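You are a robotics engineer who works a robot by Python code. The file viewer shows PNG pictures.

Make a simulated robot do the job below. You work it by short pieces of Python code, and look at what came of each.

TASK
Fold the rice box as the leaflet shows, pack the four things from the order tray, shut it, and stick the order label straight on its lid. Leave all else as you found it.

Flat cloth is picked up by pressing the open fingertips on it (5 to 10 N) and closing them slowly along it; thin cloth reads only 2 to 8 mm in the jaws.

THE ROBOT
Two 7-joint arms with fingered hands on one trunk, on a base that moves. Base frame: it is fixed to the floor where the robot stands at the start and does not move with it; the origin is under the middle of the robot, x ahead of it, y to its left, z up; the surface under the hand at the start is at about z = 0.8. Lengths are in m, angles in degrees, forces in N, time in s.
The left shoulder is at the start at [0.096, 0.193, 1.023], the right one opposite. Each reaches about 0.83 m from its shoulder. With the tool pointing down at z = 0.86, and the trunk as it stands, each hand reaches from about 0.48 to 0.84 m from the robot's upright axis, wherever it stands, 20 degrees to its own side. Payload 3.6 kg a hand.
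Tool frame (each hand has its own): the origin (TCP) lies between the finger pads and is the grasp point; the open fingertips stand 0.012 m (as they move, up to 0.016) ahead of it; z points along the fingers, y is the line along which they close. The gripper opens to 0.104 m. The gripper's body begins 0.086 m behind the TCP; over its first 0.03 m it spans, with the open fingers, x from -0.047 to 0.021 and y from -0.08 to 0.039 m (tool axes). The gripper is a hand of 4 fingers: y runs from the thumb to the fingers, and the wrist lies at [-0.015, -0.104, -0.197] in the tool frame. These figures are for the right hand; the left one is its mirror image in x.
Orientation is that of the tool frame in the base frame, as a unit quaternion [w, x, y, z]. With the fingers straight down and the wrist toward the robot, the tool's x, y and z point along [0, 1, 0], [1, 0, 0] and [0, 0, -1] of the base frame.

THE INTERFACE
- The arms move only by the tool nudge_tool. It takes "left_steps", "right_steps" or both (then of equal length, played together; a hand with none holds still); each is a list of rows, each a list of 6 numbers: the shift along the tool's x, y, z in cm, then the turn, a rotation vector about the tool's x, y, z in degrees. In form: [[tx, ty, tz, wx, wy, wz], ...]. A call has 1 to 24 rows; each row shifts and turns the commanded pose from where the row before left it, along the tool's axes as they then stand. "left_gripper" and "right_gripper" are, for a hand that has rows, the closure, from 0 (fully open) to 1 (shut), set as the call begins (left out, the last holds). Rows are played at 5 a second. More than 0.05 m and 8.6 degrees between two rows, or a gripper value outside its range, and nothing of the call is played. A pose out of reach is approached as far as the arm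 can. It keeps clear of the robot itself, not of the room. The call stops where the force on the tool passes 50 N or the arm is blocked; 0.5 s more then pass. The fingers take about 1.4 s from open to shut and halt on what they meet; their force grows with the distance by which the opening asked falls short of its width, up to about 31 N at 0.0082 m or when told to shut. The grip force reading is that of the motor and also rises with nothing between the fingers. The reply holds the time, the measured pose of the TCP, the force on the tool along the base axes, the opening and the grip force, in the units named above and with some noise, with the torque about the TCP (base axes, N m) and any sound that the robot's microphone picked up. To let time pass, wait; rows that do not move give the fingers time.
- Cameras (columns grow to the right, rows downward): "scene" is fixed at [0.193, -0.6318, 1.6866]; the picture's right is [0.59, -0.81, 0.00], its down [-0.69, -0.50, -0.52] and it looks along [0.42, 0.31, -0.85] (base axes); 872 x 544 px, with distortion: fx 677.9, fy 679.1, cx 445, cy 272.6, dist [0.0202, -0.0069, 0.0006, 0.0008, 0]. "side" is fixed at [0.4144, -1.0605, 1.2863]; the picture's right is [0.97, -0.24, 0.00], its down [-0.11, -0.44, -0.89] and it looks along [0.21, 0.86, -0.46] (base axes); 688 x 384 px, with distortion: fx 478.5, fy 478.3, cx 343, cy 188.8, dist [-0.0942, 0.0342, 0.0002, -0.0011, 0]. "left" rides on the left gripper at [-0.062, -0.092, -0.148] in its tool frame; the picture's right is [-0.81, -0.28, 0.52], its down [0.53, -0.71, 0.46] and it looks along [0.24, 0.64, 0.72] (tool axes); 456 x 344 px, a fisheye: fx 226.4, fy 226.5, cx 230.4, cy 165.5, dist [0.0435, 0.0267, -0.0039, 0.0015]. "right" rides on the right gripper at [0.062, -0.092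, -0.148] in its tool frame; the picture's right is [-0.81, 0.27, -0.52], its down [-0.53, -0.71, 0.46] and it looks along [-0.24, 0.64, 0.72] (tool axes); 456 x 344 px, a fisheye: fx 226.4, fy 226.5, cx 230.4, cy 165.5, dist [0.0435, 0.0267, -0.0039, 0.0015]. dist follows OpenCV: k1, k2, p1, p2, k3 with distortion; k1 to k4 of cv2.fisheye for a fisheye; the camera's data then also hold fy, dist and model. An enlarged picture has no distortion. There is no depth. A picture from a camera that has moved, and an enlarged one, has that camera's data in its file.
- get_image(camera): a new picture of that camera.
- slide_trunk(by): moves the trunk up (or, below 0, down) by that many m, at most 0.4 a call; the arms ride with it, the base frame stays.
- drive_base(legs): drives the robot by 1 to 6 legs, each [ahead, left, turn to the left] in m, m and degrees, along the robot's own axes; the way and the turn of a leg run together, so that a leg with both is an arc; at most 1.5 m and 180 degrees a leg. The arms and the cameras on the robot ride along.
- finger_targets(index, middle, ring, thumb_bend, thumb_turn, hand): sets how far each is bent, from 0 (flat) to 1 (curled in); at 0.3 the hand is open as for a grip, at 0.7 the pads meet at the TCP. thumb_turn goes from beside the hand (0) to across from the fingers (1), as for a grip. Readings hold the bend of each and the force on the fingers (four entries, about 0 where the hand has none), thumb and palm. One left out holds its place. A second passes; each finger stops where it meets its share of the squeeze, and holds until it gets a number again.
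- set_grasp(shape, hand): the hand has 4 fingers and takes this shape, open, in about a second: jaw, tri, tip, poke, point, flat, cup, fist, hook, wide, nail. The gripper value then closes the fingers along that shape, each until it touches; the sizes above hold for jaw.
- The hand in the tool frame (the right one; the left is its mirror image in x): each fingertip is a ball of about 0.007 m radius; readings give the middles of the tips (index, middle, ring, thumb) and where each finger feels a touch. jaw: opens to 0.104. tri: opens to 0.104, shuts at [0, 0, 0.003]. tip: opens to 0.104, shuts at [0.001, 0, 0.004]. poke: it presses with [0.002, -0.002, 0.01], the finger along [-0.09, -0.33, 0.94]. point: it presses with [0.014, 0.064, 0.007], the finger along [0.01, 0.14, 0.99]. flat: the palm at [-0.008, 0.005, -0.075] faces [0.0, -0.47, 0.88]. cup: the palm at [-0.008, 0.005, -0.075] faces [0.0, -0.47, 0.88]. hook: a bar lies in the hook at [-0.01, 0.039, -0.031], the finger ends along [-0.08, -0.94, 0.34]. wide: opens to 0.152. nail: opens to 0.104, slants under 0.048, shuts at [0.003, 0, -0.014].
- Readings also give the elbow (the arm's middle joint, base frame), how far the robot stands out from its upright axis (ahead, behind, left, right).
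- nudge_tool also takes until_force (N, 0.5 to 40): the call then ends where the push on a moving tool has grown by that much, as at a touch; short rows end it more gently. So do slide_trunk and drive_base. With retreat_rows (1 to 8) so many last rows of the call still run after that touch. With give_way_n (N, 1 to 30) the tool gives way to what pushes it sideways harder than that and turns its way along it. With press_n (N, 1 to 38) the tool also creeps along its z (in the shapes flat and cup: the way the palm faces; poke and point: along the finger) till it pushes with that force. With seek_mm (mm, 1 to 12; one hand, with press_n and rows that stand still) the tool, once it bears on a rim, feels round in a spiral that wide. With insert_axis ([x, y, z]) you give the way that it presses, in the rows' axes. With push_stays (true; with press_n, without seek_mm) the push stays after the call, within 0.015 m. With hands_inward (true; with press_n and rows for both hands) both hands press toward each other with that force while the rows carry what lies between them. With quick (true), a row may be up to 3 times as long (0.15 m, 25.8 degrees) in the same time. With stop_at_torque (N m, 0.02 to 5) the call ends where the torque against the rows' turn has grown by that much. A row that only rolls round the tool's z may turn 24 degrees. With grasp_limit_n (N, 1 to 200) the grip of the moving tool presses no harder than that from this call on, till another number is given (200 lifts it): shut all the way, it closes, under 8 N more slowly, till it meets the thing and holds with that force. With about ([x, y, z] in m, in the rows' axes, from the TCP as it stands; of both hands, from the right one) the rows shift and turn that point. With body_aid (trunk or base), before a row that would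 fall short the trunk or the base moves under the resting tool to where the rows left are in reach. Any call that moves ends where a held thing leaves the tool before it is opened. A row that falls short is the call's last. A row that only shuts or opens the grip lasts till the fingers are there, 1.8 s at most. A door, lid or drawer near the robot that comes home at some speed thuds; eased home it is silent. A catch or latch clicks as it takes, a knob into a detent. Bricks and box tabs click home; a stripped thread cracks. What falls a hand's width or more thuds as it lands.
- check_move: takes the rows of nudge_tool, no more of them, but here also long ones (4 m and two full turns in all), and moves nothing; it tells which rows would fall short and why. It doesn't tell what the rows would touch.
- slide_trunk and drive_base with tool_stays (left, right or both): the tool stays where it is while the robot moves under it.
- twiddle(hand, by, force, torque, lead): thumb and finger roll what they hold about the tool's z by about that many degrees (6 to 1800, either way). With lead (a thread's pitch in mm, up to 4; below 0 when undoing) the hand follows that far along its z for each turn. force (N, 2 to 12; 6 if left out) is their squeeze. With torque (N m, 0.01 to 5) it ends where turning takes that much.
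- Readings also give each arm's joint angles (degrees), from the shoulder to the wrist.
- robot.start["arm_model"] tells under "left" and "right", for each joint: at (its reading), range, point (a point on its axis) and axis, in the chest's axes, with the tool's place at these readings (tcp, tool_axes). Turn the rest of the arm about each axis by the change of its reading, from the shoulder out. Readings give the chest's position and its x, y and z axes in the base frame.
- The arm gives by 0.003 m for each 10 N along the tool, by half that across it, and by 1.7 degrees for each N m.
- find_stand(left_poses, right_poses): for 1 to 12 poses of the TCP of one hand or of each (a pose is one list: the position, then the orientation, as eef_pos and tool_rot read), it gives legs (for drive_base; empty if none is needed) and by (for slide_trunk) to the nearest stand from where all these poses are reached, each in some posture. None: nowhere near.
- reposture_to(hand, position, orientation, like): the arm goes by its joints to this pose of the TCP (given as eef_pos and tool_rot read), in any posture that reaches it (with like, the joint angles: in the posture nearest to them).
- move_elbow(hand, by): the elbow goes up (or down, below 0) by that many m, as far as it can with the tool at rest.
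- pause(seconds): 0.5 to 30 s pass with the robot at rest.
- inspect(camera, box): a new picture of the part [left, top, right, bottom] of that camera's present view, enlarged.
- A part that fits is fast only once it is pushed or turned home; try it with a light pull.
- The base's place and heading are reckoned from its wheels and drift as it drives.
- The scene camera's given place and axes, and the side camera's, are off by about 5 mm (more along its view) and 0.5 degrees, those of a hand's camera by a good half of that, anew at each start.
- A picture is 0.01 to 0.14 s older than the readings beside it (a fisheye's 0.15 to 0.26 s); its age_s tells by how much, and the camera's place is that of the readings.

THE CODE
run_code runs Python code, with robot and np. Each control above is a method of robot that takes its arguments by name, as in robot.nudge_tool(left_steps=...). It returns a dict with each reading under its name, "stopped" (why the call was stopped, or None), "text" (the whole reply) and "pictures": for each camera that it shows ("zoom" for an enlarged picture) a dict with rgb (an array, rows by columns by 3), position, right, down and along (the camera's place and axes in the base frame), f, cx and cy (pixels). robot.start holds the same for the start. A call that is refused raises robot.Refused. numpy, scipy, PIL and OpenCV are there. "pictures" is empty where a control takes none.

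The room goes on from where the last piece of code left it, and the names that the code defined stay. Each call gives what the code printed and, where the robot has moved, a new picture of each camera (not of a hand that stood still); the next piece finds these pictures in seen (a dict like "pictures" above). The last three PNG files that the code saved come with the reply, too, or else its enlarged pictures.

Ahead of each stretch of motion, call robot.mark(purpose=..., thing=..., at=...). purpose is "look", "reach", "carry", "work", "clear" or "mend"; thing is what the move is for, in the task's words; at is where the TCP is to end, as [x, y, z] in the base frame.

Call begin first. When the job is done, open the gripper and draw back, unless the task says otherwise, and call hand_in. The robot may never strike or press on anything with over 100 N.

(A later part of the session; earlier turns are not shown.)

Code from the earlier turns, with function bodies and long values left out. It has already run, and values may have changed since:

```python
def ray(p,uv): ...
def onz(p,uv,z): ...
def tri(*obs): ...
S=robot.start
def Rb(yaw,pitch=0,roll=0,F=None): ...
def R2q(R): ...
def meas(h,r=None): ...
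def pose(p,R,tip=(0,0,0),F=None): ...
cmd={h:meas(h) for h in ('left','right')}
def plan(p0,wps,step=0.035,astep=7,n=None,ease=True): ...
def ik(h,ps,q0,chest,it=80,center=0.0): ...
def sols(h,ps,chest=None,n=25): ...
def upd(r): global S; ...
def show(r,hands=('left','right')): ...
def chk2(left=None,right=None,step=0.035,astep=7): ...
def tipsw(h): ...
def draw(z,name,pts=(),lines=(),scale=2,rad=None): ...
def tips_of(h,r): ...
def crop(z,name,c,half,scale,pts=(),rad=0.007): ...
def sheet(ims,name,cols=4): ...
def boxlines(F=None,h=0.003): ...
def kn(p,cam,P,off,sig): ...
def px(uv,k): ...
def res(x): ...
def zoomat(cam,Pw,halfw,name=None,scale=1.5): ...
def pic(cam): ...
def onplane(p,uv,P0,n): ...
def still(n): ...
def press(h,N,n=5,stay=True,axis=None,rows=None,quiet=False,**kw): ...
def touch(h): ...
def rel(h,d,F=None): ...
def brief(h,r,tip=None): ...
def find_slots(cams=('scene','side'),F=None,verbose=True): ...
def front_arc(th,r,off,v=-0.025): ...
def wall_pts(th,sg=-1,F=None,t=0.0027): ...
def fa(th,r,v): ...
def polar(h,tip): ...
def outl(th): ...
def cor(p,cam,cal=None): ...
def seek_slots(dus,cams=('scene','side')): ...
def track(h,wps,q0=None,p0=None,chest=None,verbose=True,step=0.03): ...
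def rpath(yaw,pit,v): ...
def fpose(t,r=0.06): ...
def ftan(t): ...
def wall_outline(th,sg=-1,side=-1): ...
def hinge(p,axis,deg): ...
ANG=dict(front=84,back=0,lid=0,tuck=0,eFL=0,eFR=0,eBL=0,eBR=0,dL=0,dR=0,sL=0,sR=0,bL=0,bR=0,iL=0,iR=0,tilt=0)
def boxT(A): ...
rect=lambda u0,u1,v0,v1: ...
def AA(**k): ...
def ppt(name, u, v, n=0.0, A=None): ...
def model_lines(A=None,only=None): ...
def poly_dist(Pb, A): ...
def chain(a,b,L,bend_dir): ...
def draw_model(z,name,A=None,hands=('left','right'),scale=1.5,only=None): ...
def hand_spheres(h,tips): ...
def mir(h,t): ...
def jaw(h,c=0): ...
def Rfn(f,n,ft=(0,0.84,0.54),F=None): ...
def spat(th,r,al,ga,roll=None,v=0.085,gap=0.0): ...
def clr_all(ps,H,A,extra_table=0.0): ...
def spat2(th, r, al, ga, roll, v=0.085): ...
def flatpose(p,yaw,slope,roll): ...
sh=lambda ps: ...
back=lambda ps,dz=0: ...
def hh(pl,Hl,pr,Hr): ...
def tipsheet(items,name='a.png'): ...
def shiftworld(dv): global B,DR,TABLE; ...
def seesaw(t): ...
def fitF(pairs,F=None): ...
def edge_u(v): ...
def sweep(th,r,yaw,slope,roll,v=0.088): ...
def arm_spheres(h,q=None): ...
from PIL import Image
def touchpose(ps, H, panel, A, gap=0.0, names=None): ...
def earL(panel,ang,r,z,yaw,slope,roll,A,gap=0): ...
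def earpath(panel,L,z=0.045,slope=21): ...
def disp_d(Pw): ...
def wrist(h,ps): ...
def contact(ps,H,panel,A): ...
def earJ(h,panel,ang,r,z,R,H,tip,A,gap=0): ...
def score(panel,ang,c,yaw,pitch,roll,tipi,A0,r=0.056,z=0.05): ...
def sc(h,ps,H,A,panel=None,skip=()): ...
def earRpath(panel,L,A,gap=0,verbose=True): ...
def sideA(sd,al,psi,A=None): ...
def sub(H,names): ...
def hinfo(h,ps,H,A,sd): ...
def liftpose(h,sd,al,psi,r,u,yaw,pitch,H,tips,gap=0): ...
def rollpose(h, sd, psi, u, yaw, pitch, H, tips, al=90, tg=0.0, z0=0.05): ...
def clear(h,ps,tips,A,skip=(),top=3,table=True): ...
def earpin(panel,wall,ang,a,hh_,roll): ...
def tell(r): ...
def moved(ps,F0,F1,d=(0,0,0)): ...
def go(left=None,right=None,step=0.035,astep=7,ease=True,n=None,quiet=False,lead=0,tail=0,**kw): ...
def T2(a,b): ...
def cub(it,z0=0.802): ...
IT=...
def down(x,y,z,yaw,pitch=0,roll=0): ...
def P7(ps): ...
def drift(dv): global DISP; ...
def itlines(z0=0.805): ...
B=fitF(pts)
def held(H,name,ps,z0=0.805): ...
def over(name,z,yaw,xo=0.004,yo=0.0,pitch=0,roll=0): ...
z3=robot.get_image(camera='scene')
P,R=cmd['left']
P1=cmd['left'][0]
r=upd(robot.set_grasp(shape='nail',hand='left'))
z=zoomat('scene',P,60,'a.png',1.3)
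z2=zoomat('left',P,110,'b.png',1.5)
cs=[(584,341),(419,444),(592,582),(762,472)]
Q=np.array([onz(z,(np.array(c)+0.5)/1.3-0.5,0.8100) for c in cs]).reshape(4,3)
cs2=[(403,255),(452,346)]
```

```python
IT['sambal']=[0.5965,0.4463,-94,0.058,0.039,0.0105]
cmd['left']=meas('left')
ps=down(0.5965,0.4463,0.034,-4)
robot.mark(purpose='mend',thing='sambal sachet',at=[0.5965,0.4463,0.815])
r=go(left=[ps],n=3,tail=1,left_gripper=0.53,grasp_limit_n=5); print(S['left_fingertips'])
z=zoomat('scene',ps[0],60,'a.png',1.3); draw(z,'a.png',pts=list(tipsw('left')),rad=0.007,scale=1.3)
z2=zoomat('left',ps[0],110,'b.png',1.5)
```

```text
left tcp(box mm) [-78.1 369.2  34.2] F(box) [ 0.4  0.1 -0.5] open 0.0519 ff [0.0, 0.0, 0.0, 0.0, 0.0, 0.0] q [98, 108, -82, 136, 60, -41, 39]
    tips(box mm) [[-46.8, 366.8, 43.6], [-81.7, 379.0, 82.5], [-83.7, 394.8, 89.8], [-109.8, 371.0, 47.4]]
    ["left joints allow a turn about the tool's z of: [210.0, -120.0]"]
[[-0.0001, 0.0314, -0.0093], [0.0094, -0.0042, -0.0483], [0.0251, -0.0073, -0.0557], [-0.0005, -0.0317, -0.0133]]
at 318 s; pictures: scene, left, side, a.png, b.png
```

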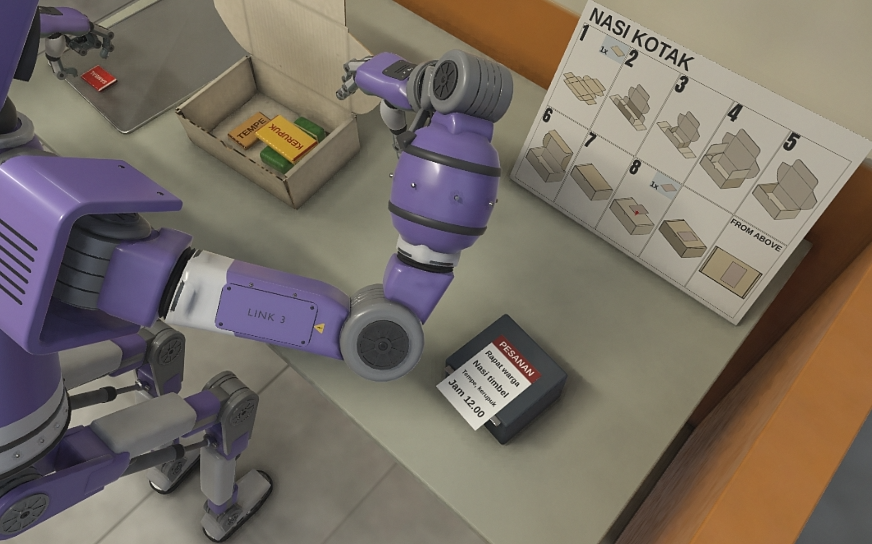

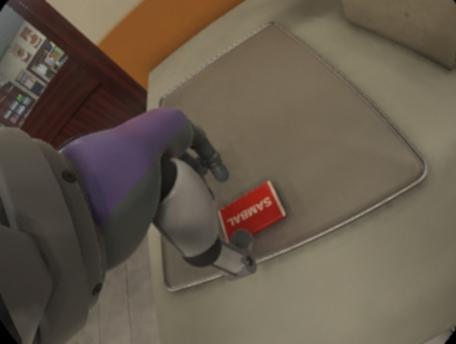

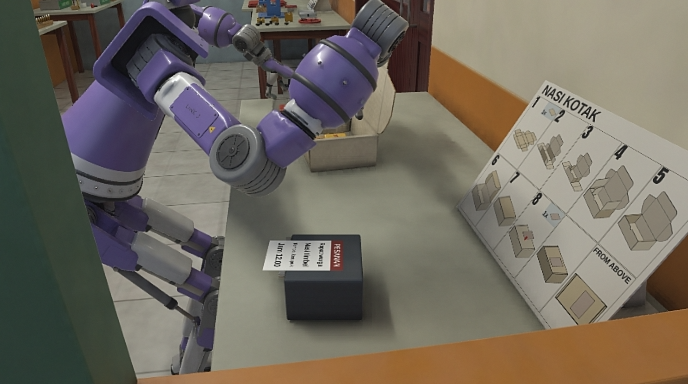

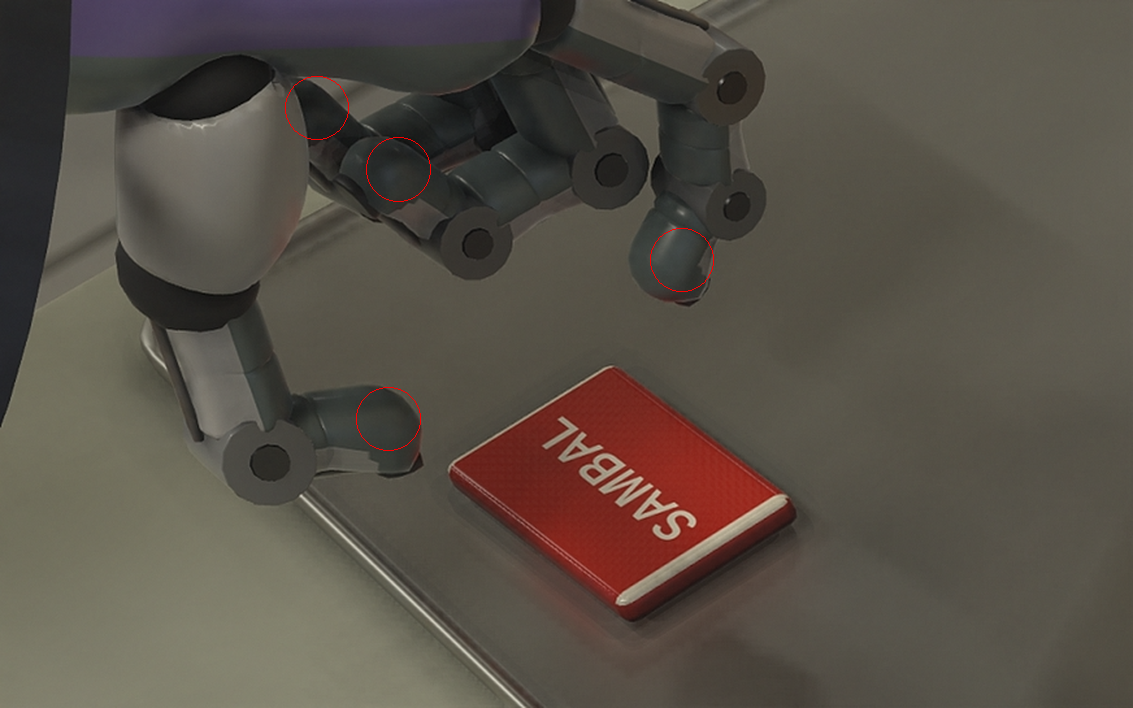

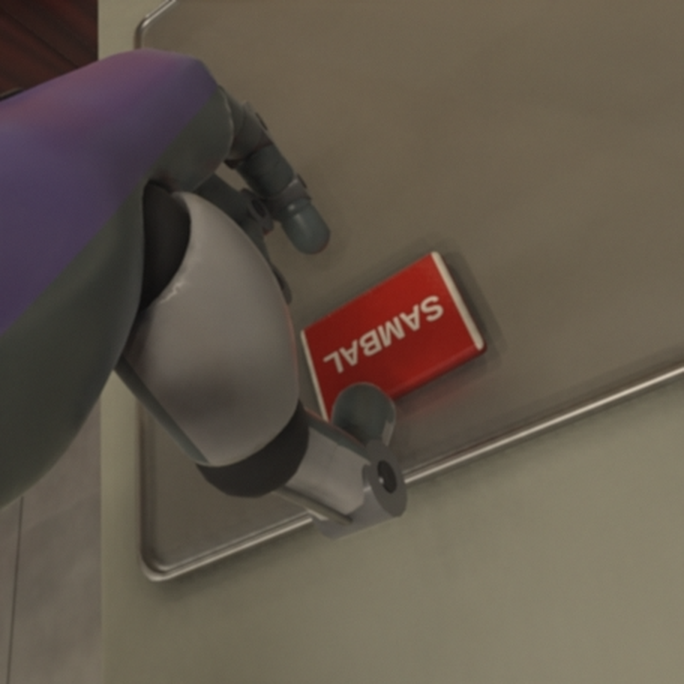

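```python
P,R=meas('left')
def T2(a,b): 
    X,e=tri((z,px(a,1.3)),(z2,px(b,1.5))); return X.round(4),((X-P)@R).round(4),np.round(e,4)
print('knuckle cap',T2((268,462),(385,475)))
print('thumb ball',T2((385,425),(364,410)))
print('index ball',T2((668,262),(309,232)))
# rim: lines in both pictures
def plane(p,a,b,k):
    o,d1=ray(p,px(a,k)); _,d2=ray(p,px(b,k)); n=np.cross(d1,d2); n/=np.linalg.norm(n); return n,n@o
n1,c1=plane(z,(305,497),(525,700),1.3); n2,c2=plane(z2,(410,478),(680,371),1.5)
for y in (0.40,0.446,0.48):
    s=np.linalg.solve(np.array([[n1[0],n1[2]],[n2[0],n2[2]]]),[c1-n1[1]*y,c2-n2[1]*y]); print(y,s)
for zz in (0.803,0.808,0.813): print(zz,onz(z,px((400,585),1.3),zz),onz(z2,px((410,478),1.5),zz))
zs=zoomat('side',P,40,'c.png',1.5)
```

```text
knuckle cap (array([0.542 , 0.4453, 0.8567]), array([-0.0052, -0.0538, -0.0228]), array([0.002, 0.002]))
thumb ball (array([0.5632, 0.4479, 0.8472]), array([-0.0011, -0.0328, -0.0131]), array([0.0002, 0.0002]))
index ball (array([0.6243, 0.4433, 0.8455]), array([-0.0011,  0.0284, -0.0111]), array([0.0001, 0.0001]))
0.4 [0.52002092 0.91307615]
0.446 [0.51143783 0.9706409 ]
0.48 [0.5050938  1.01318876]
0.803 [0.55579453 0.46595298 0.803     ] [0.55791495 0.45942413 0.803     ]
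0.808 [0.55375755 0.45970564 0.808     ] [0.55632985 0.45765917 0.808     ]
0.813 [0.55172057 0.4534583  0.813     ] [0.55474476 0.45589421 0.813     ]
at 318 s; pictures: c.png
```

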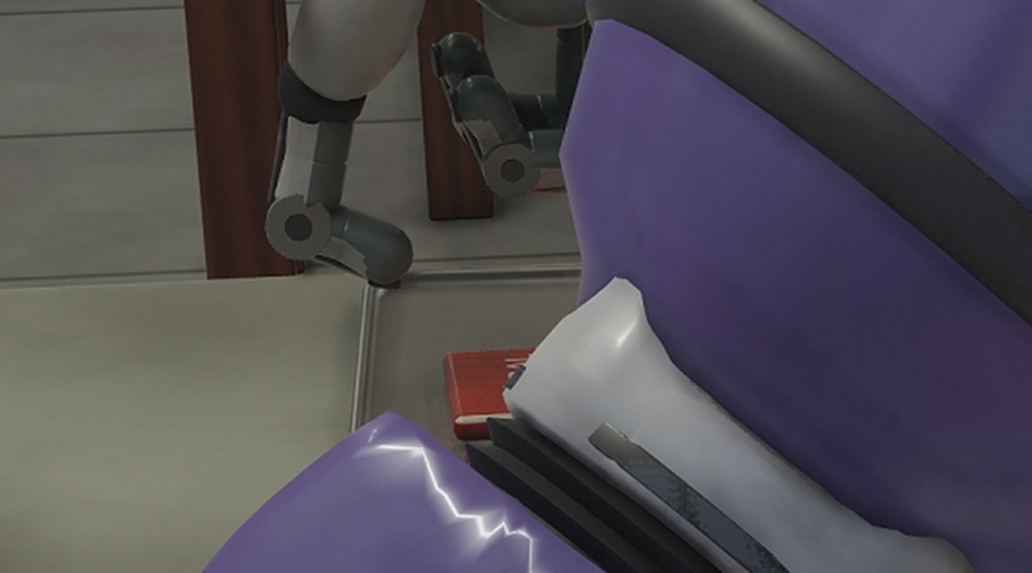

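```python
ps=down(0.5985,0.4463,0.010,-4)
r=go(left=[ps],n=3,until_force=3,quiet=True)
r=press('left',3,n=4,stay=False); print(S['left_fingertips']); tell(r)
z=zoomat('scene',ps[0],60,'a.png',1.3)
zs=zoomat('side',ps[0],40,'c.png',1.5)
```

```text
left tcp(box mm) [-76.5 368.9   5.4] F(box) [0.2 0.  0.1] open 0.0495 ff [0.1, 0.0, 0.1, 0.0, 0.0, 0.1] q [96, 105, -86, 134, 52, -38, 44]
    tips(box mm) [[-45.5, 365.4, 18.5], [-80.2, 377.3, 52.3], [-81.5, 394.3, 60.3], [-109.0, 370.5, 18.8]]
    ["left joints allow a turn about the tool's z of: [10.0, -120.0]"]
[[-0.0012, 0.0312, -0.013], [0.008, -0.0042, -0.0469], [0.0249, -0.0067, -0.055], [-0.0008, -0.0325, -0.0135]]
[]
at 321 s; pictures: scene, left, side, a.png, c.png
```

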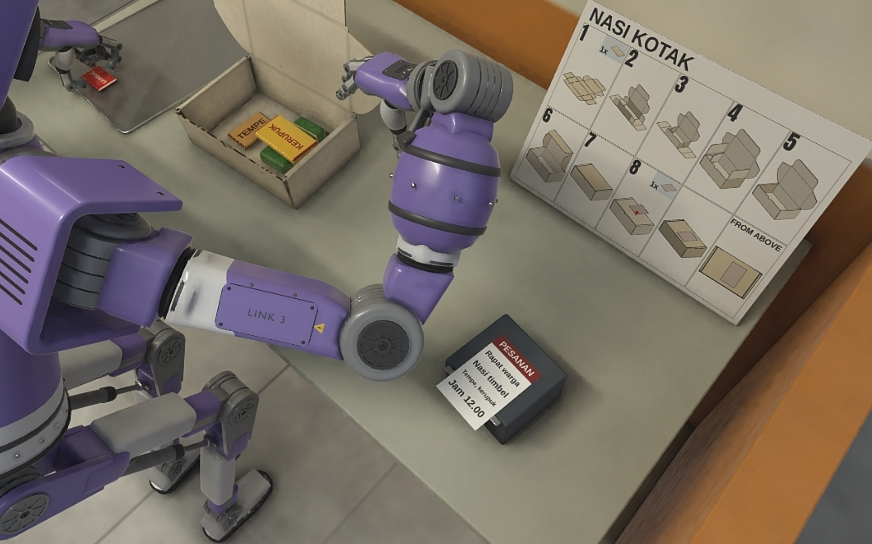

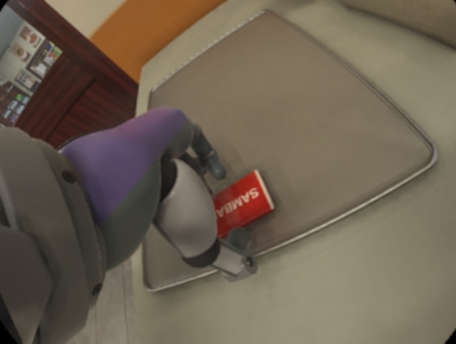

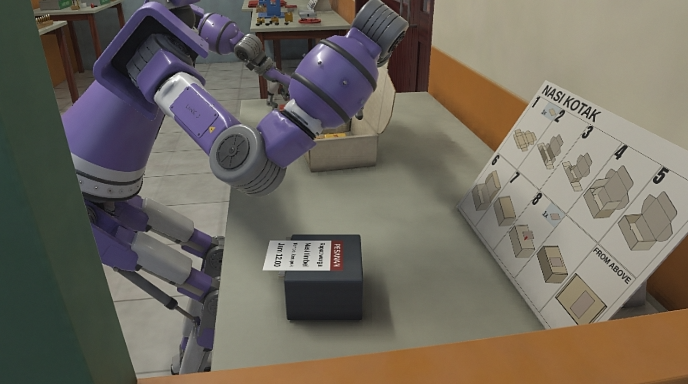

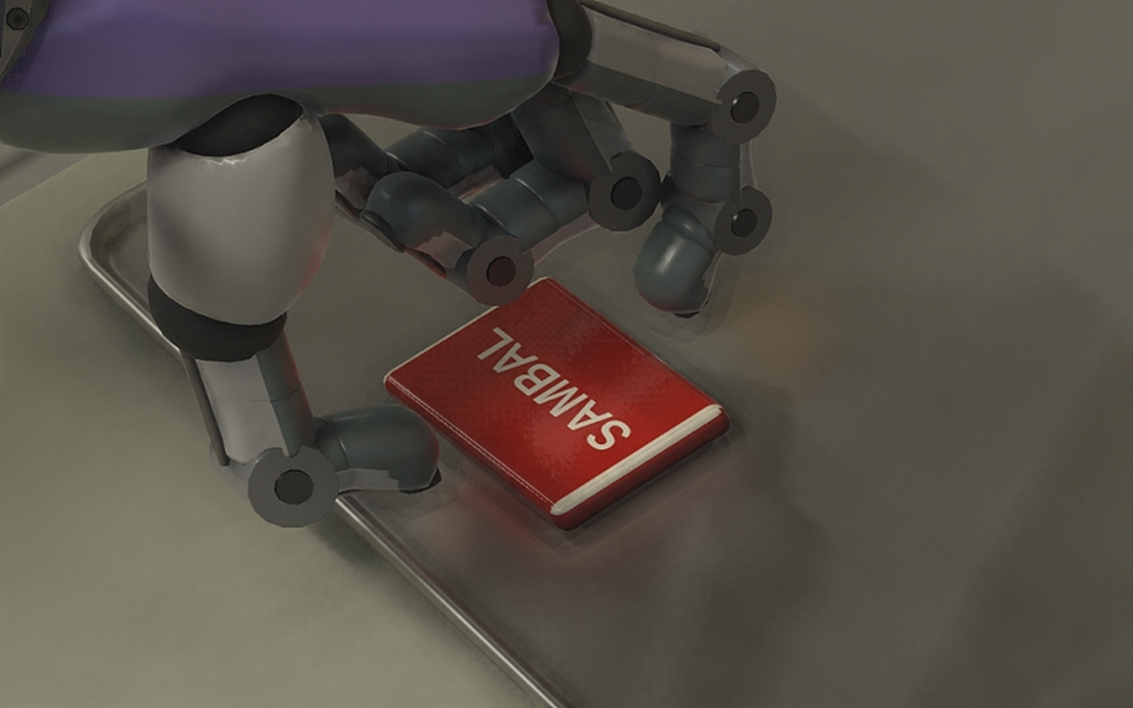

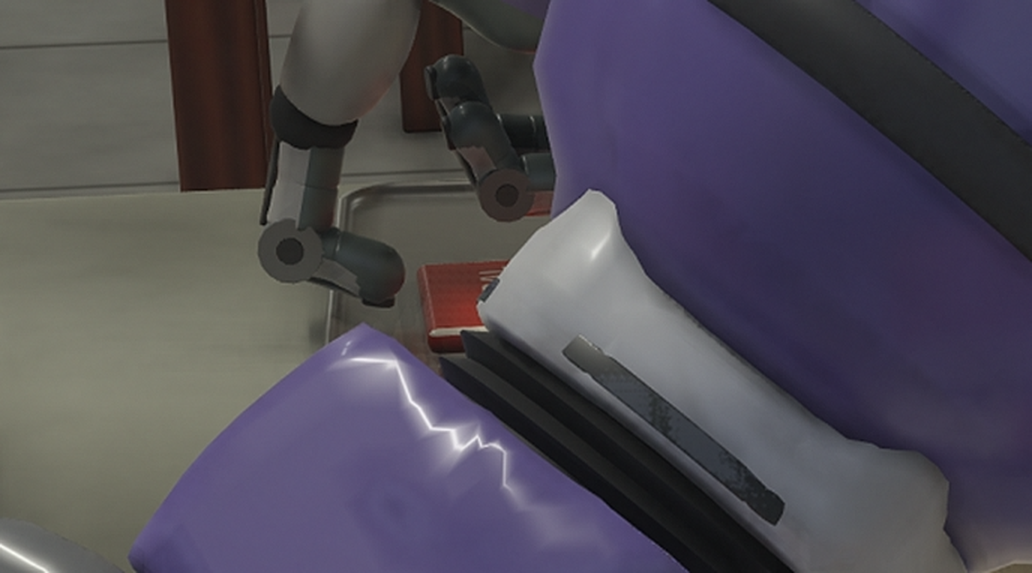

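```python
r=press('left',3,n=8,stay=False); tell(r)
F=np.array(S['left_ft_force'])
if F[2]>1.5:
    r=press('left',3,n=8,stay=False,left_gripper=1.0,grasp_limit_n=5); print(S['left_fingertips']); tell(r)
z=zoomat('scene',ps[0],60,'a.png',1.3)
zs=zoomat('side',ps[0],40,'c.png',1.5)
```

```text
left tcp(box mm) [-75.3 369.5  -1.8] F(box) [ 1.3 -0.3  2.1] open 0.049 ff [0.7, 0.0, 0.0, 0.0, 1.9, 0.0] q [96, 104, -87, 134, 50, -37, 46]
    tips(box mm) [[-44.3, 366.0, 11.4], [-79.1, 377.9, 45.1], [-80.4, 395.0, 53.1], [-106.2, 372.1, 11.7]]
    ["left joints allow a turn about the tool's z of: [10.0, -120.0]"]
['left_touch: [[-0.0041, 0.0286, -0.0049], -, -, [0.0027, -0.0272, -0.0063]]']
left tcp(box mm) [-75.2 369.8  -2.8] F(box) [-0.7  0.7  1.9] open 0.0354 ff [6.4, 0.0, 0.0, 0.0, 5.6, 0.0] q [95, 104, -88, 134, 49, -37, 46]
    tips(box mm) [[-51.4, 365.0, 12.0], [-78.8, 379.5, 52.6], [-80.1, 394.5, 61.6], [-100.0, 370.3, 12.0]]
    ["left joints allow a turn about the tool's z of: [10.0, -120.0]"]
[[-0.003, 0.0241, -0.0147], [0.0094, -0.004, -0.0554], [0.0243, -0.0064, -0.0644], [-0.0013, -0.0247, -0.0149]]
['left_touch: [[-0.002, 0.0198, -0.0114], -, -, [0.0002, -0.0201, -0.0118]]']
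at 325 s; pictures: scene, left, side, a.png, c.png
```

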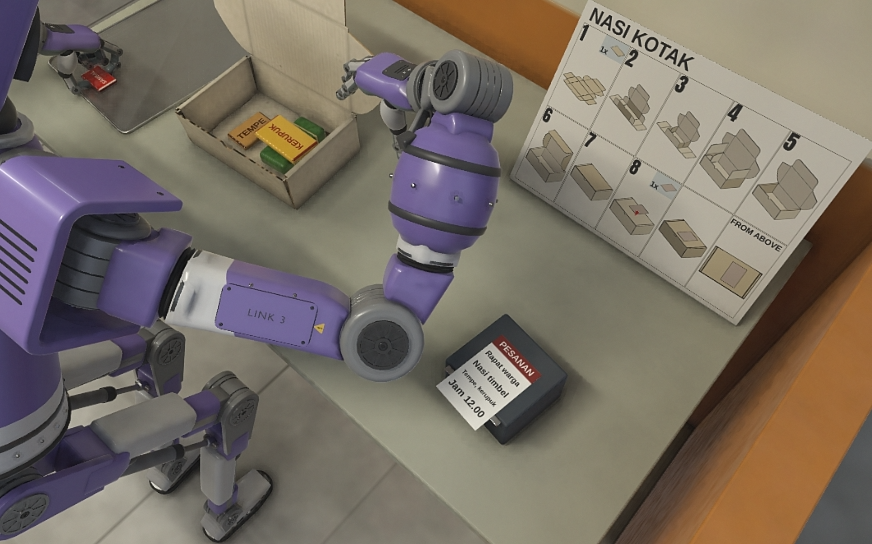

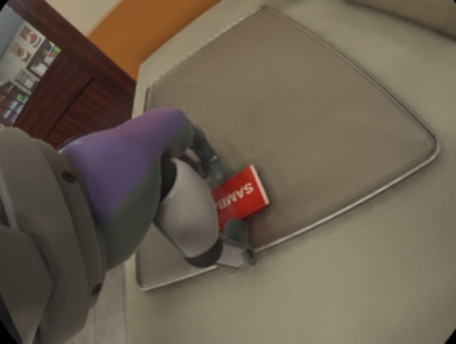

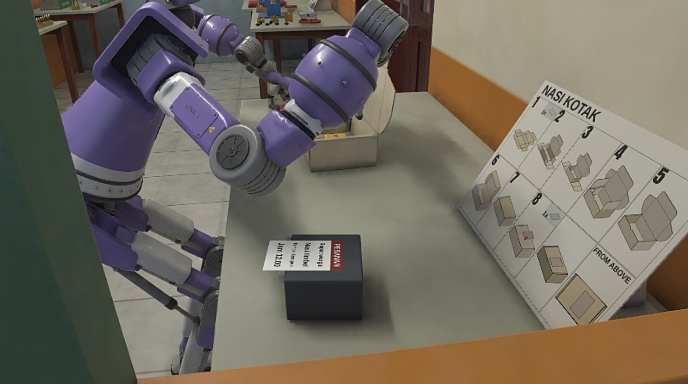

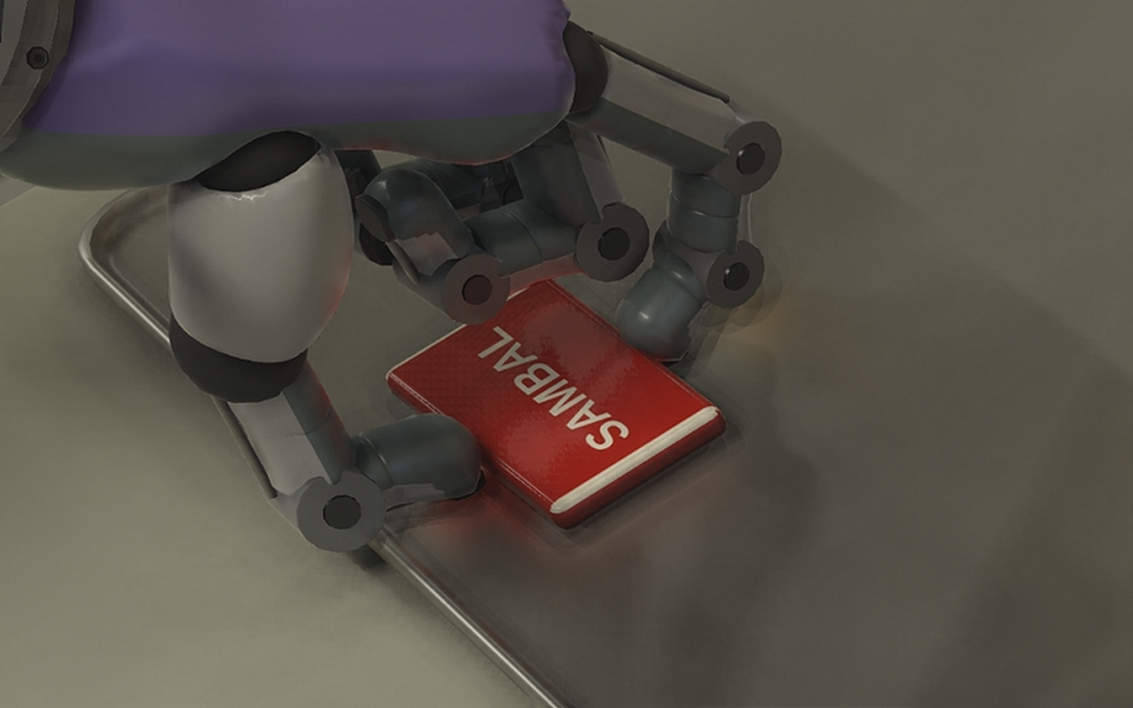

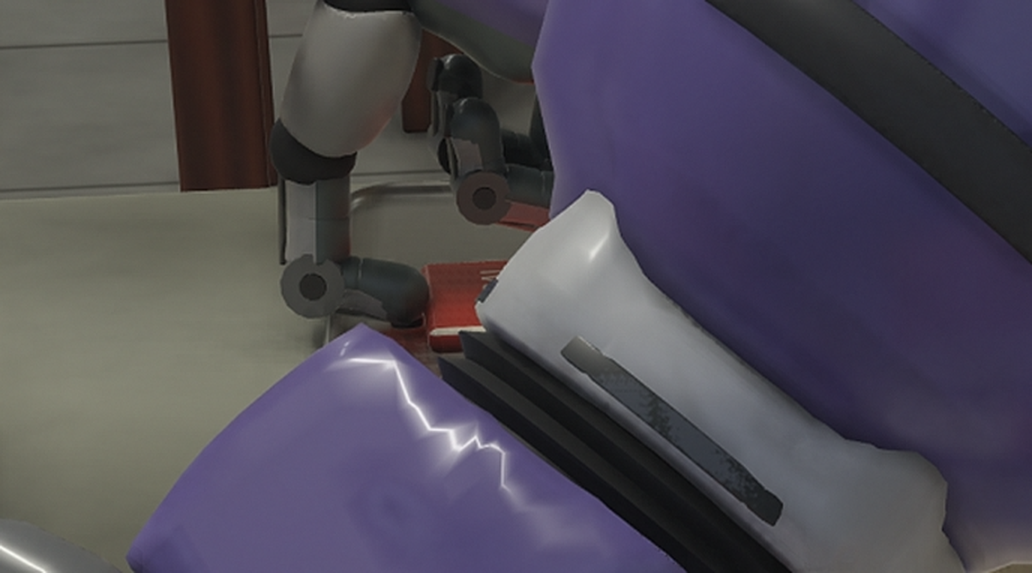

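```python
P,R=meas('left'); cmd['left']=(P,R)
robot.mark(purpose='carry',thing='sambal sachet',at=[float(v) for v in B.w((0,0.05,0.008))])
r=go(left=[(P+[0,0,0.024],R)],n=3,ease=False,tail=1); tell(r)
z=zoomat('scene',ps[0],60,'a.png',1.3)
zs=zoomat('side',ps[0],40,'c.png',1.5)
zb=zoomat('scene',B.w((0,0,0.03)),110,'b.png',1.3)
```

```text
left tcp(box mm) [-76.5 369.   20.1] F(box) [-1.2 -0.1  0.4] open 0.0353 ff [4.3, 0.0, 0.1, 0.0, 4.2, 0.0] q [96, 106, -83, 135, 56, -39, 42]
    tips(box mm) [[-52.4, 365.4, 33.5], [-80.2, 378.2, 77.1], [-81.3, 393.8, 84.4], [-101.2, 369.5, 34.9]]
    ["left joints allow a turn about the tool's z of: [10.0, -120.0]"]
['left_touch: [[-0.0025, 0.0185, -0.0143], -, -, [0.0001, -0.0198, -0.0119]]']
at 326 s; pictures: scene, left, side, a.png, c.png, b.png
```

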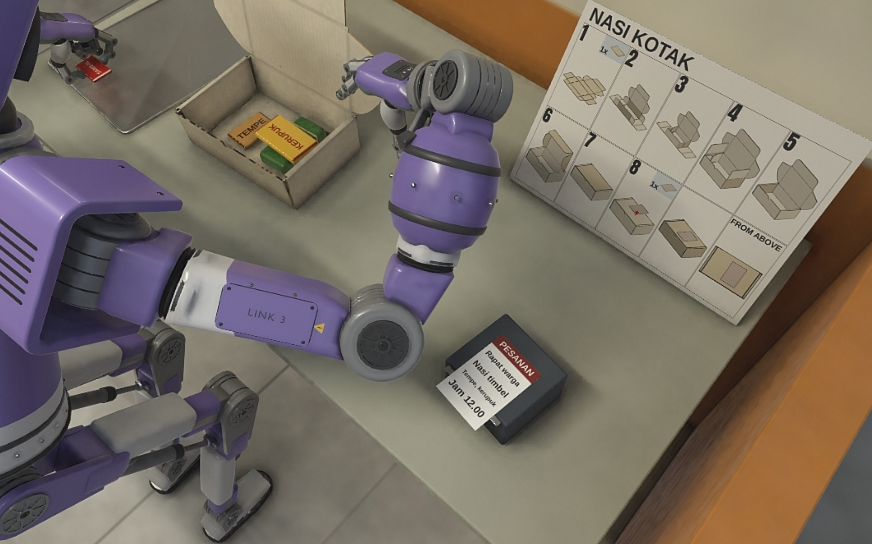

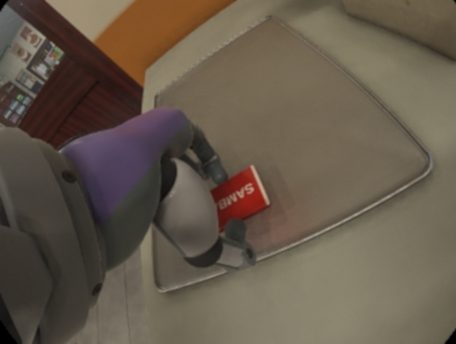

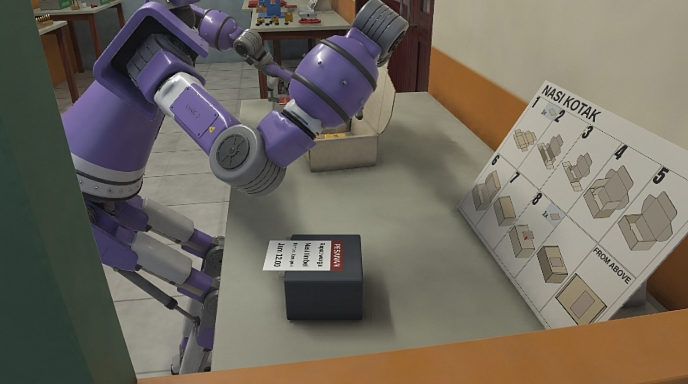

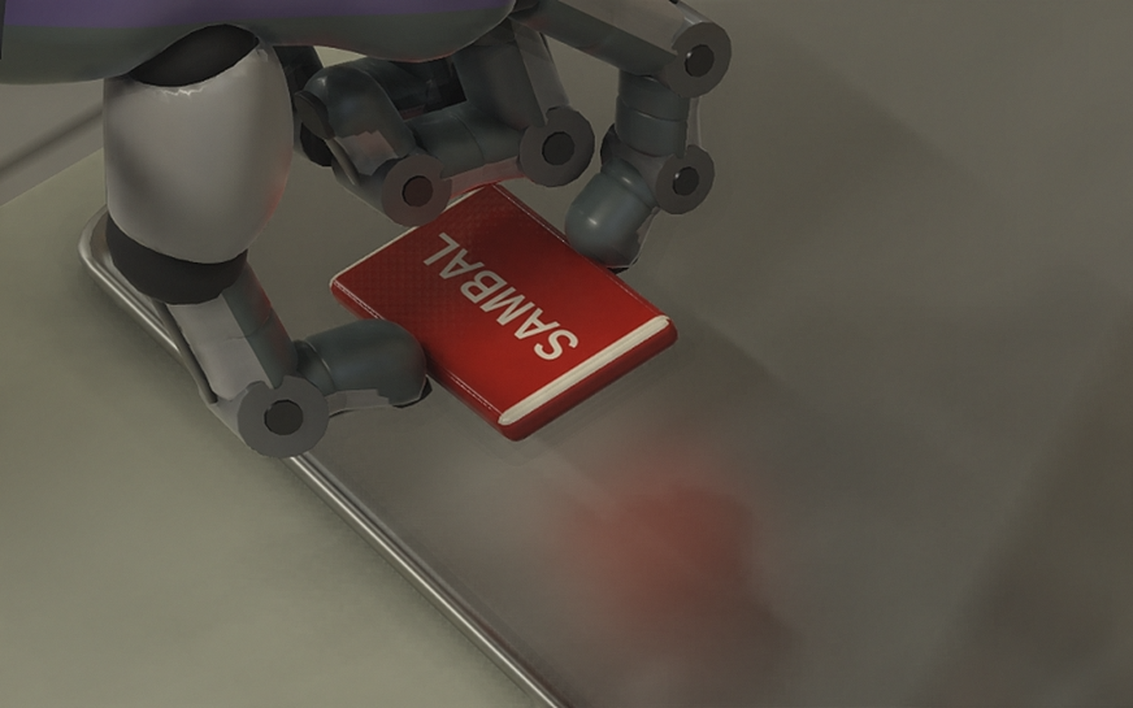

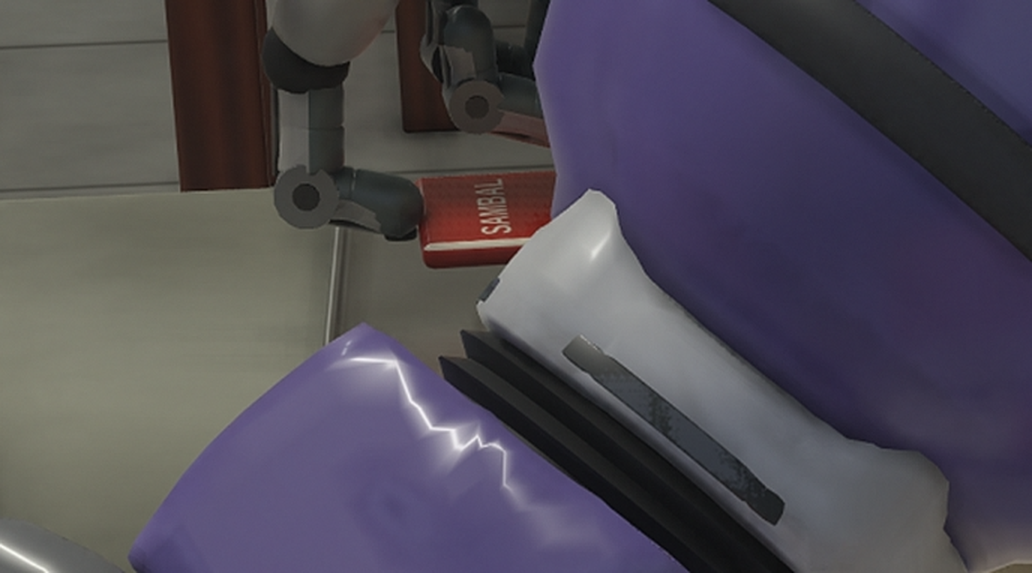

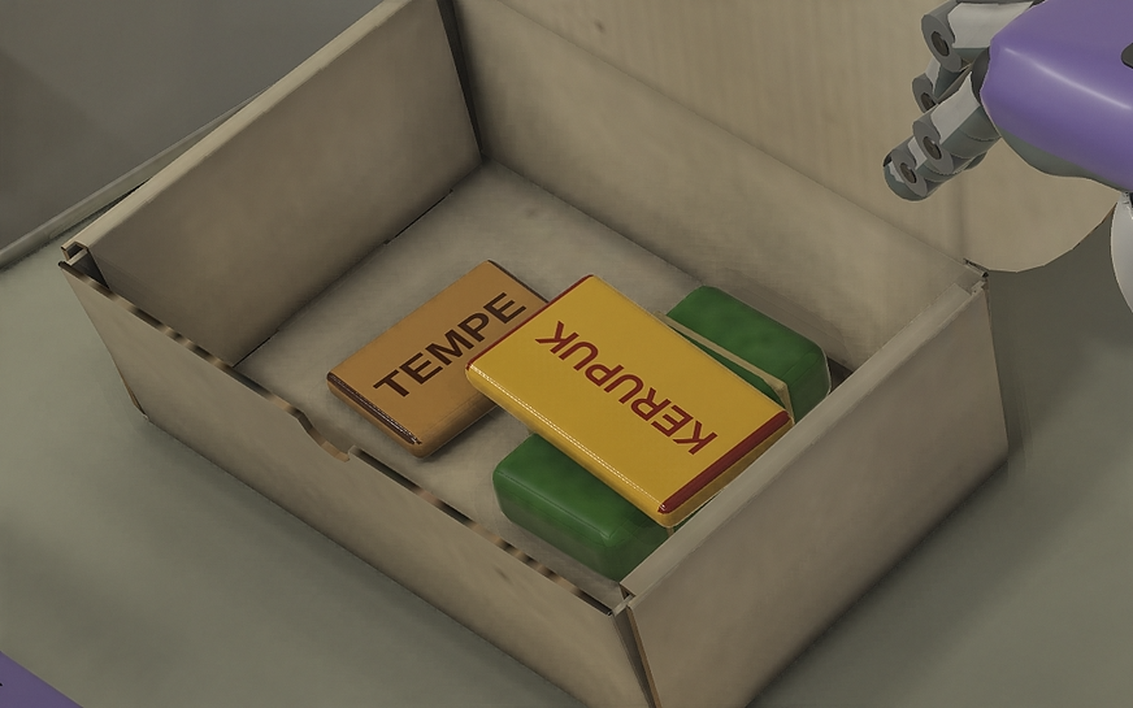

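```python
nm,C,rr=hand_spheres('left',S['left_fingertips'])
ex=[(0,-0.052,-0.022,0.0095),(0,0.045,-0.03,0.009),(0,0.05,-0.055,0.009)]+[(a,b,-0.007,0.002) for a in(-0.03,0,0.03) for b in(-0.019,0.019)]
HN=(nm+['x']*len(ex),np.vstack([C,np.array(ex)[:,:3]]),np.r_[rr,np.array(ex)[:,3]])
Rr=Rb(-4)
W=[pose((-0.065,0.33,0.075),Rr),pose((-0.03,0.22,0.11),Rr),pose((-0.004,0.10,0.11),Rr),pose((0.002,0.056,0.075),Rr),pose((0.002,0.056,0.022),Rr)]
for ps_ in plan(cmd['left'],W+[pose((0.002,0.056,0.008),Rr)],0.03): print((B.b(ps_[0])*1000).round(),clear('left',ps_,HN,ANG,top=2))
track('left',W); chk2(left=W)
```

```text
[-73. 362.  31.] [(36, 'TABLE', 'x'), (204, 'sL', 'x')]
[-69. 347.  52.] [(57, 'TABLE', 'x'), (189, 'dL', 'idx1')]
[-66. 332.  72.] [(77, 'TABLE', 'x'), (170, 'dL', 'idx1')]
[-59. 310.  81.] [(86, 'TABLE', 'x'), (147, 'dL', 'idx1')]
[-51. 287.  89.] [(94, 'TABLE', 'x'), (124, 'dL', 'idx1')]
[-44. 263.  96.] [(101, 'TABLE', 'x'), (102, 'dL', 'idx1')]
[-36. 240. 104.] [(81, 'dL', 'idx1'), (87, 'sL', 'x')]
[-29. 217. 110.] [(64, 'dL', 'idx1'), (68, 'sL', 'x')]
[-24. 192. 110.] [(48, 'bL', 'x'), (48, 'sL', 'x')]
[-18. 167. 110.] [(33, 'bL', 'x'), (34, 'sL', 'x')]
[-13. 142. 110.] [(31, 'bL', 'x'), (32, 'iL', 'x')]
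[ -8. 117. 110.] [(31, 'bL', 'x'), (32, 'iL', 'x')]
[ -3.  93. 105.] [(25, 'bL', 'x'), (27, 'sL', 'x')]
[-0. 73. 89.] [(14, 'bL', 'x'), (14, 'iL', 'x')]
[ 2. 56. 72.] [(24, 'iL', 'x'), (25, 'lid', 'idx1')]
[ 2. 56. 46.] [(22, 'lid', 'idx1'), (23, 'back', 'idx1')]
[ 2. 56. 21.] [(17, 'front', 'th1'), (18, 'iL', 'palm')]
[ 2. 56.  8.] [(10, 'base', 'x'), (13, 'TABLE', 'x')]
left err 0.0000 min margins [54, 42, 56, 1, 101, 20, 83] end [111, 38, -91, 130, 40, -89, 89] elbow z min 1.03
['every row is in reach']
at 326 s; pictures: scene, side
```

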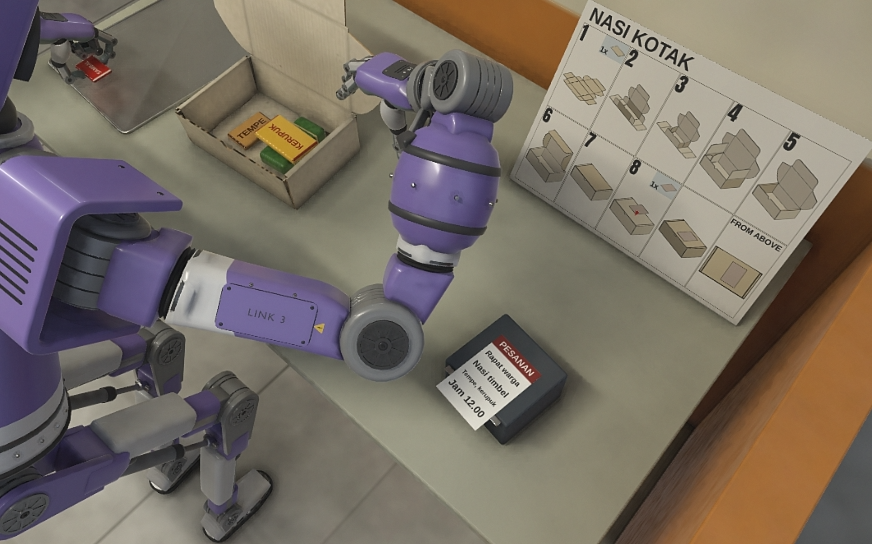

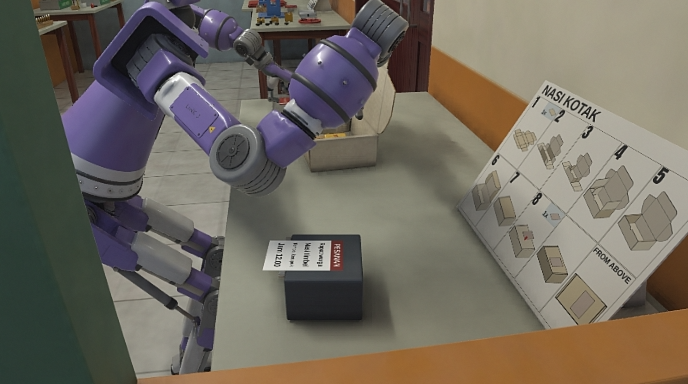

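```python
W=[pose((-0.065,0.33,0.075),Rr),pose((-0.03,0.22,0.11),Rr),pose((-0.004,0.085,0.11),Rr),pose((0.002,0.056,0.085),Rr),pose((0.002,0.056,0.022),Rr)]
r=go(left=W,step=0.028); tell(r)
zb=zoomat('scene',B.w((0,0.03,0.04)),90,'b.png',1.3)
```

```text
left tcp(box mm) [ 2.1 55.1 19.9] F(box) [-0.5  1.1 -0.1] open 0.035 ff [4.1, 0.0, 0.0, 0.0, 4.0, 0.0] q [102, 37, -82, 130, 36, -94, 83]
    tips(box mm) [[26.3, 51.6, 33.2], [-1.4, 63.9, 76.9], [-2.6, 79.5, 84.4], [-22.6, 55.4, 34.8]]
    ["left joints allow a turn about the tool's z of: [240.0, -90.0]"]
['left_touch: [[-0.0018, 0.0203, -0.0131], -, -, [0.0005, -0.0201, -0.0112]]']
at 330 s; pictures: scene, left, side, b.png
```

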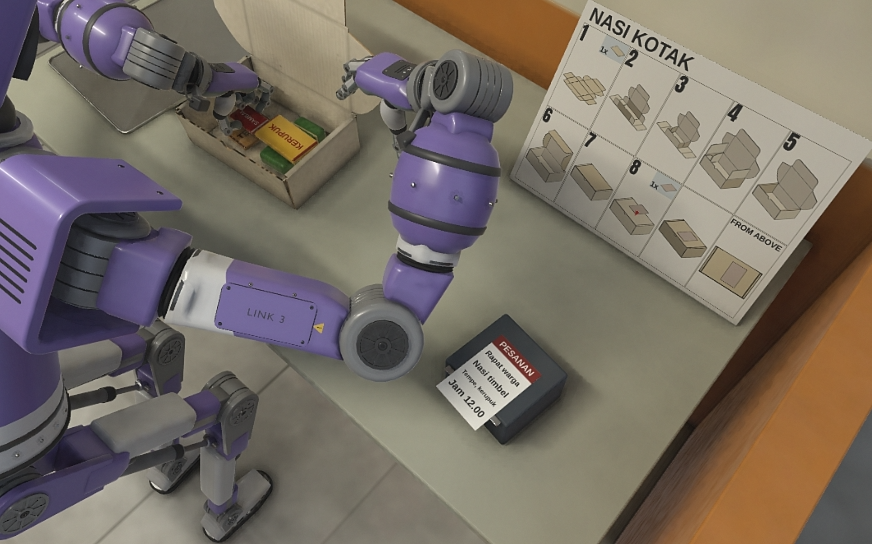

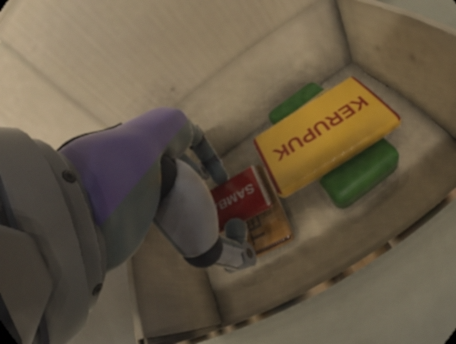

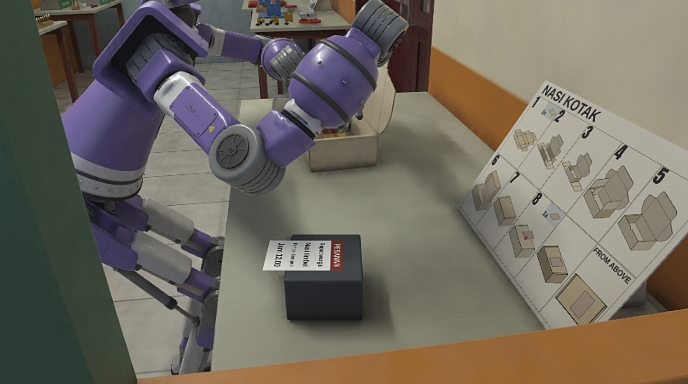

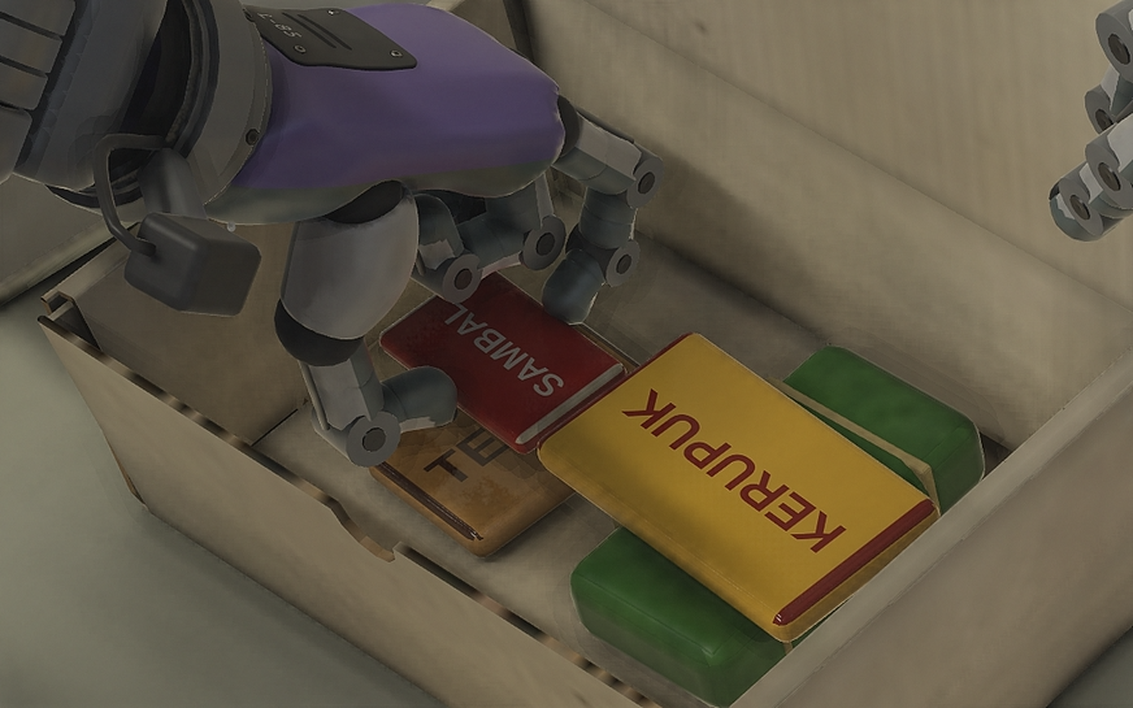

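```python
r=go(left=[pose((0.002,0.055,0.0075),Rr)],n=3,until_force=2.0); tell(r)
robot.mark(purpose='clear',thing='sambal sachet',at=[float(v) for v in B.w((0,0.056,0.11))])
cmd['left']=meas('left')
r=go(left=[cmd['left']],n=2,left_gripper=0.52,grasp_limit_n=200); tell(r)
zb=zoomat('scene',B.w((0,0.03,0.04)),90,'b.png',1.3)
```

```text
STOPPED: stopped in row 3 (left hand): the force on the tool changed by as much as was asked; the commanded pose now lies on the row's line, as far along as the tool got
left tcp(box mm) [ 1.8 53.9  7.3] F(box) [-0.4 -0.9  1.3] open 0.035 ff [4.7, 0.0, 0.1, 0.0, 4.9, 0.0] q [100, 37, -83, 129, 34, -92, 83]
    tips(box mm) [[26.0, 50.5, 20.6], [0.2, 63.2, 63.7], [-1.6, 79.3, 72.1], [-22.6, 53.4, 22.1]]
    ["left joints allow a turn about the tool's z of: [240.0, -90.0]", "stopped in row 3 (left hand): the force on the tool changed by as much as was asked; the commanded pose now lies on the row's line, as far along as the tool got"]
['left_touch: [[-0.0012, 0.0194, -0.0127], -, -, [-0.0013, -0.0192, -0.0124]]']
left tcp(box mm) [ 2.4 53.9  9.5] F(box) [-1.1 -0.   5.1] open 0.05 ff [4.7, 0.0, 0.0, 0.0, 0.0, 0.0] q [100, 37, -83, 129, 35, -92, 83]
    tips(box mm) [[35.6, 51.6, 21.4], [-0.9, 63.7, 56.2], [-2.8, 79.2, 66.0], [-30.7, 55.0, 22.5]]
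    ["left joints allow a turn about the tool's z of: [240.0, -90.0]"]
['left_touch: [[-0.0041, 0.031, -0.004], -, -, -]']
at 333 s; pictures: scene, left, side, b.png
```

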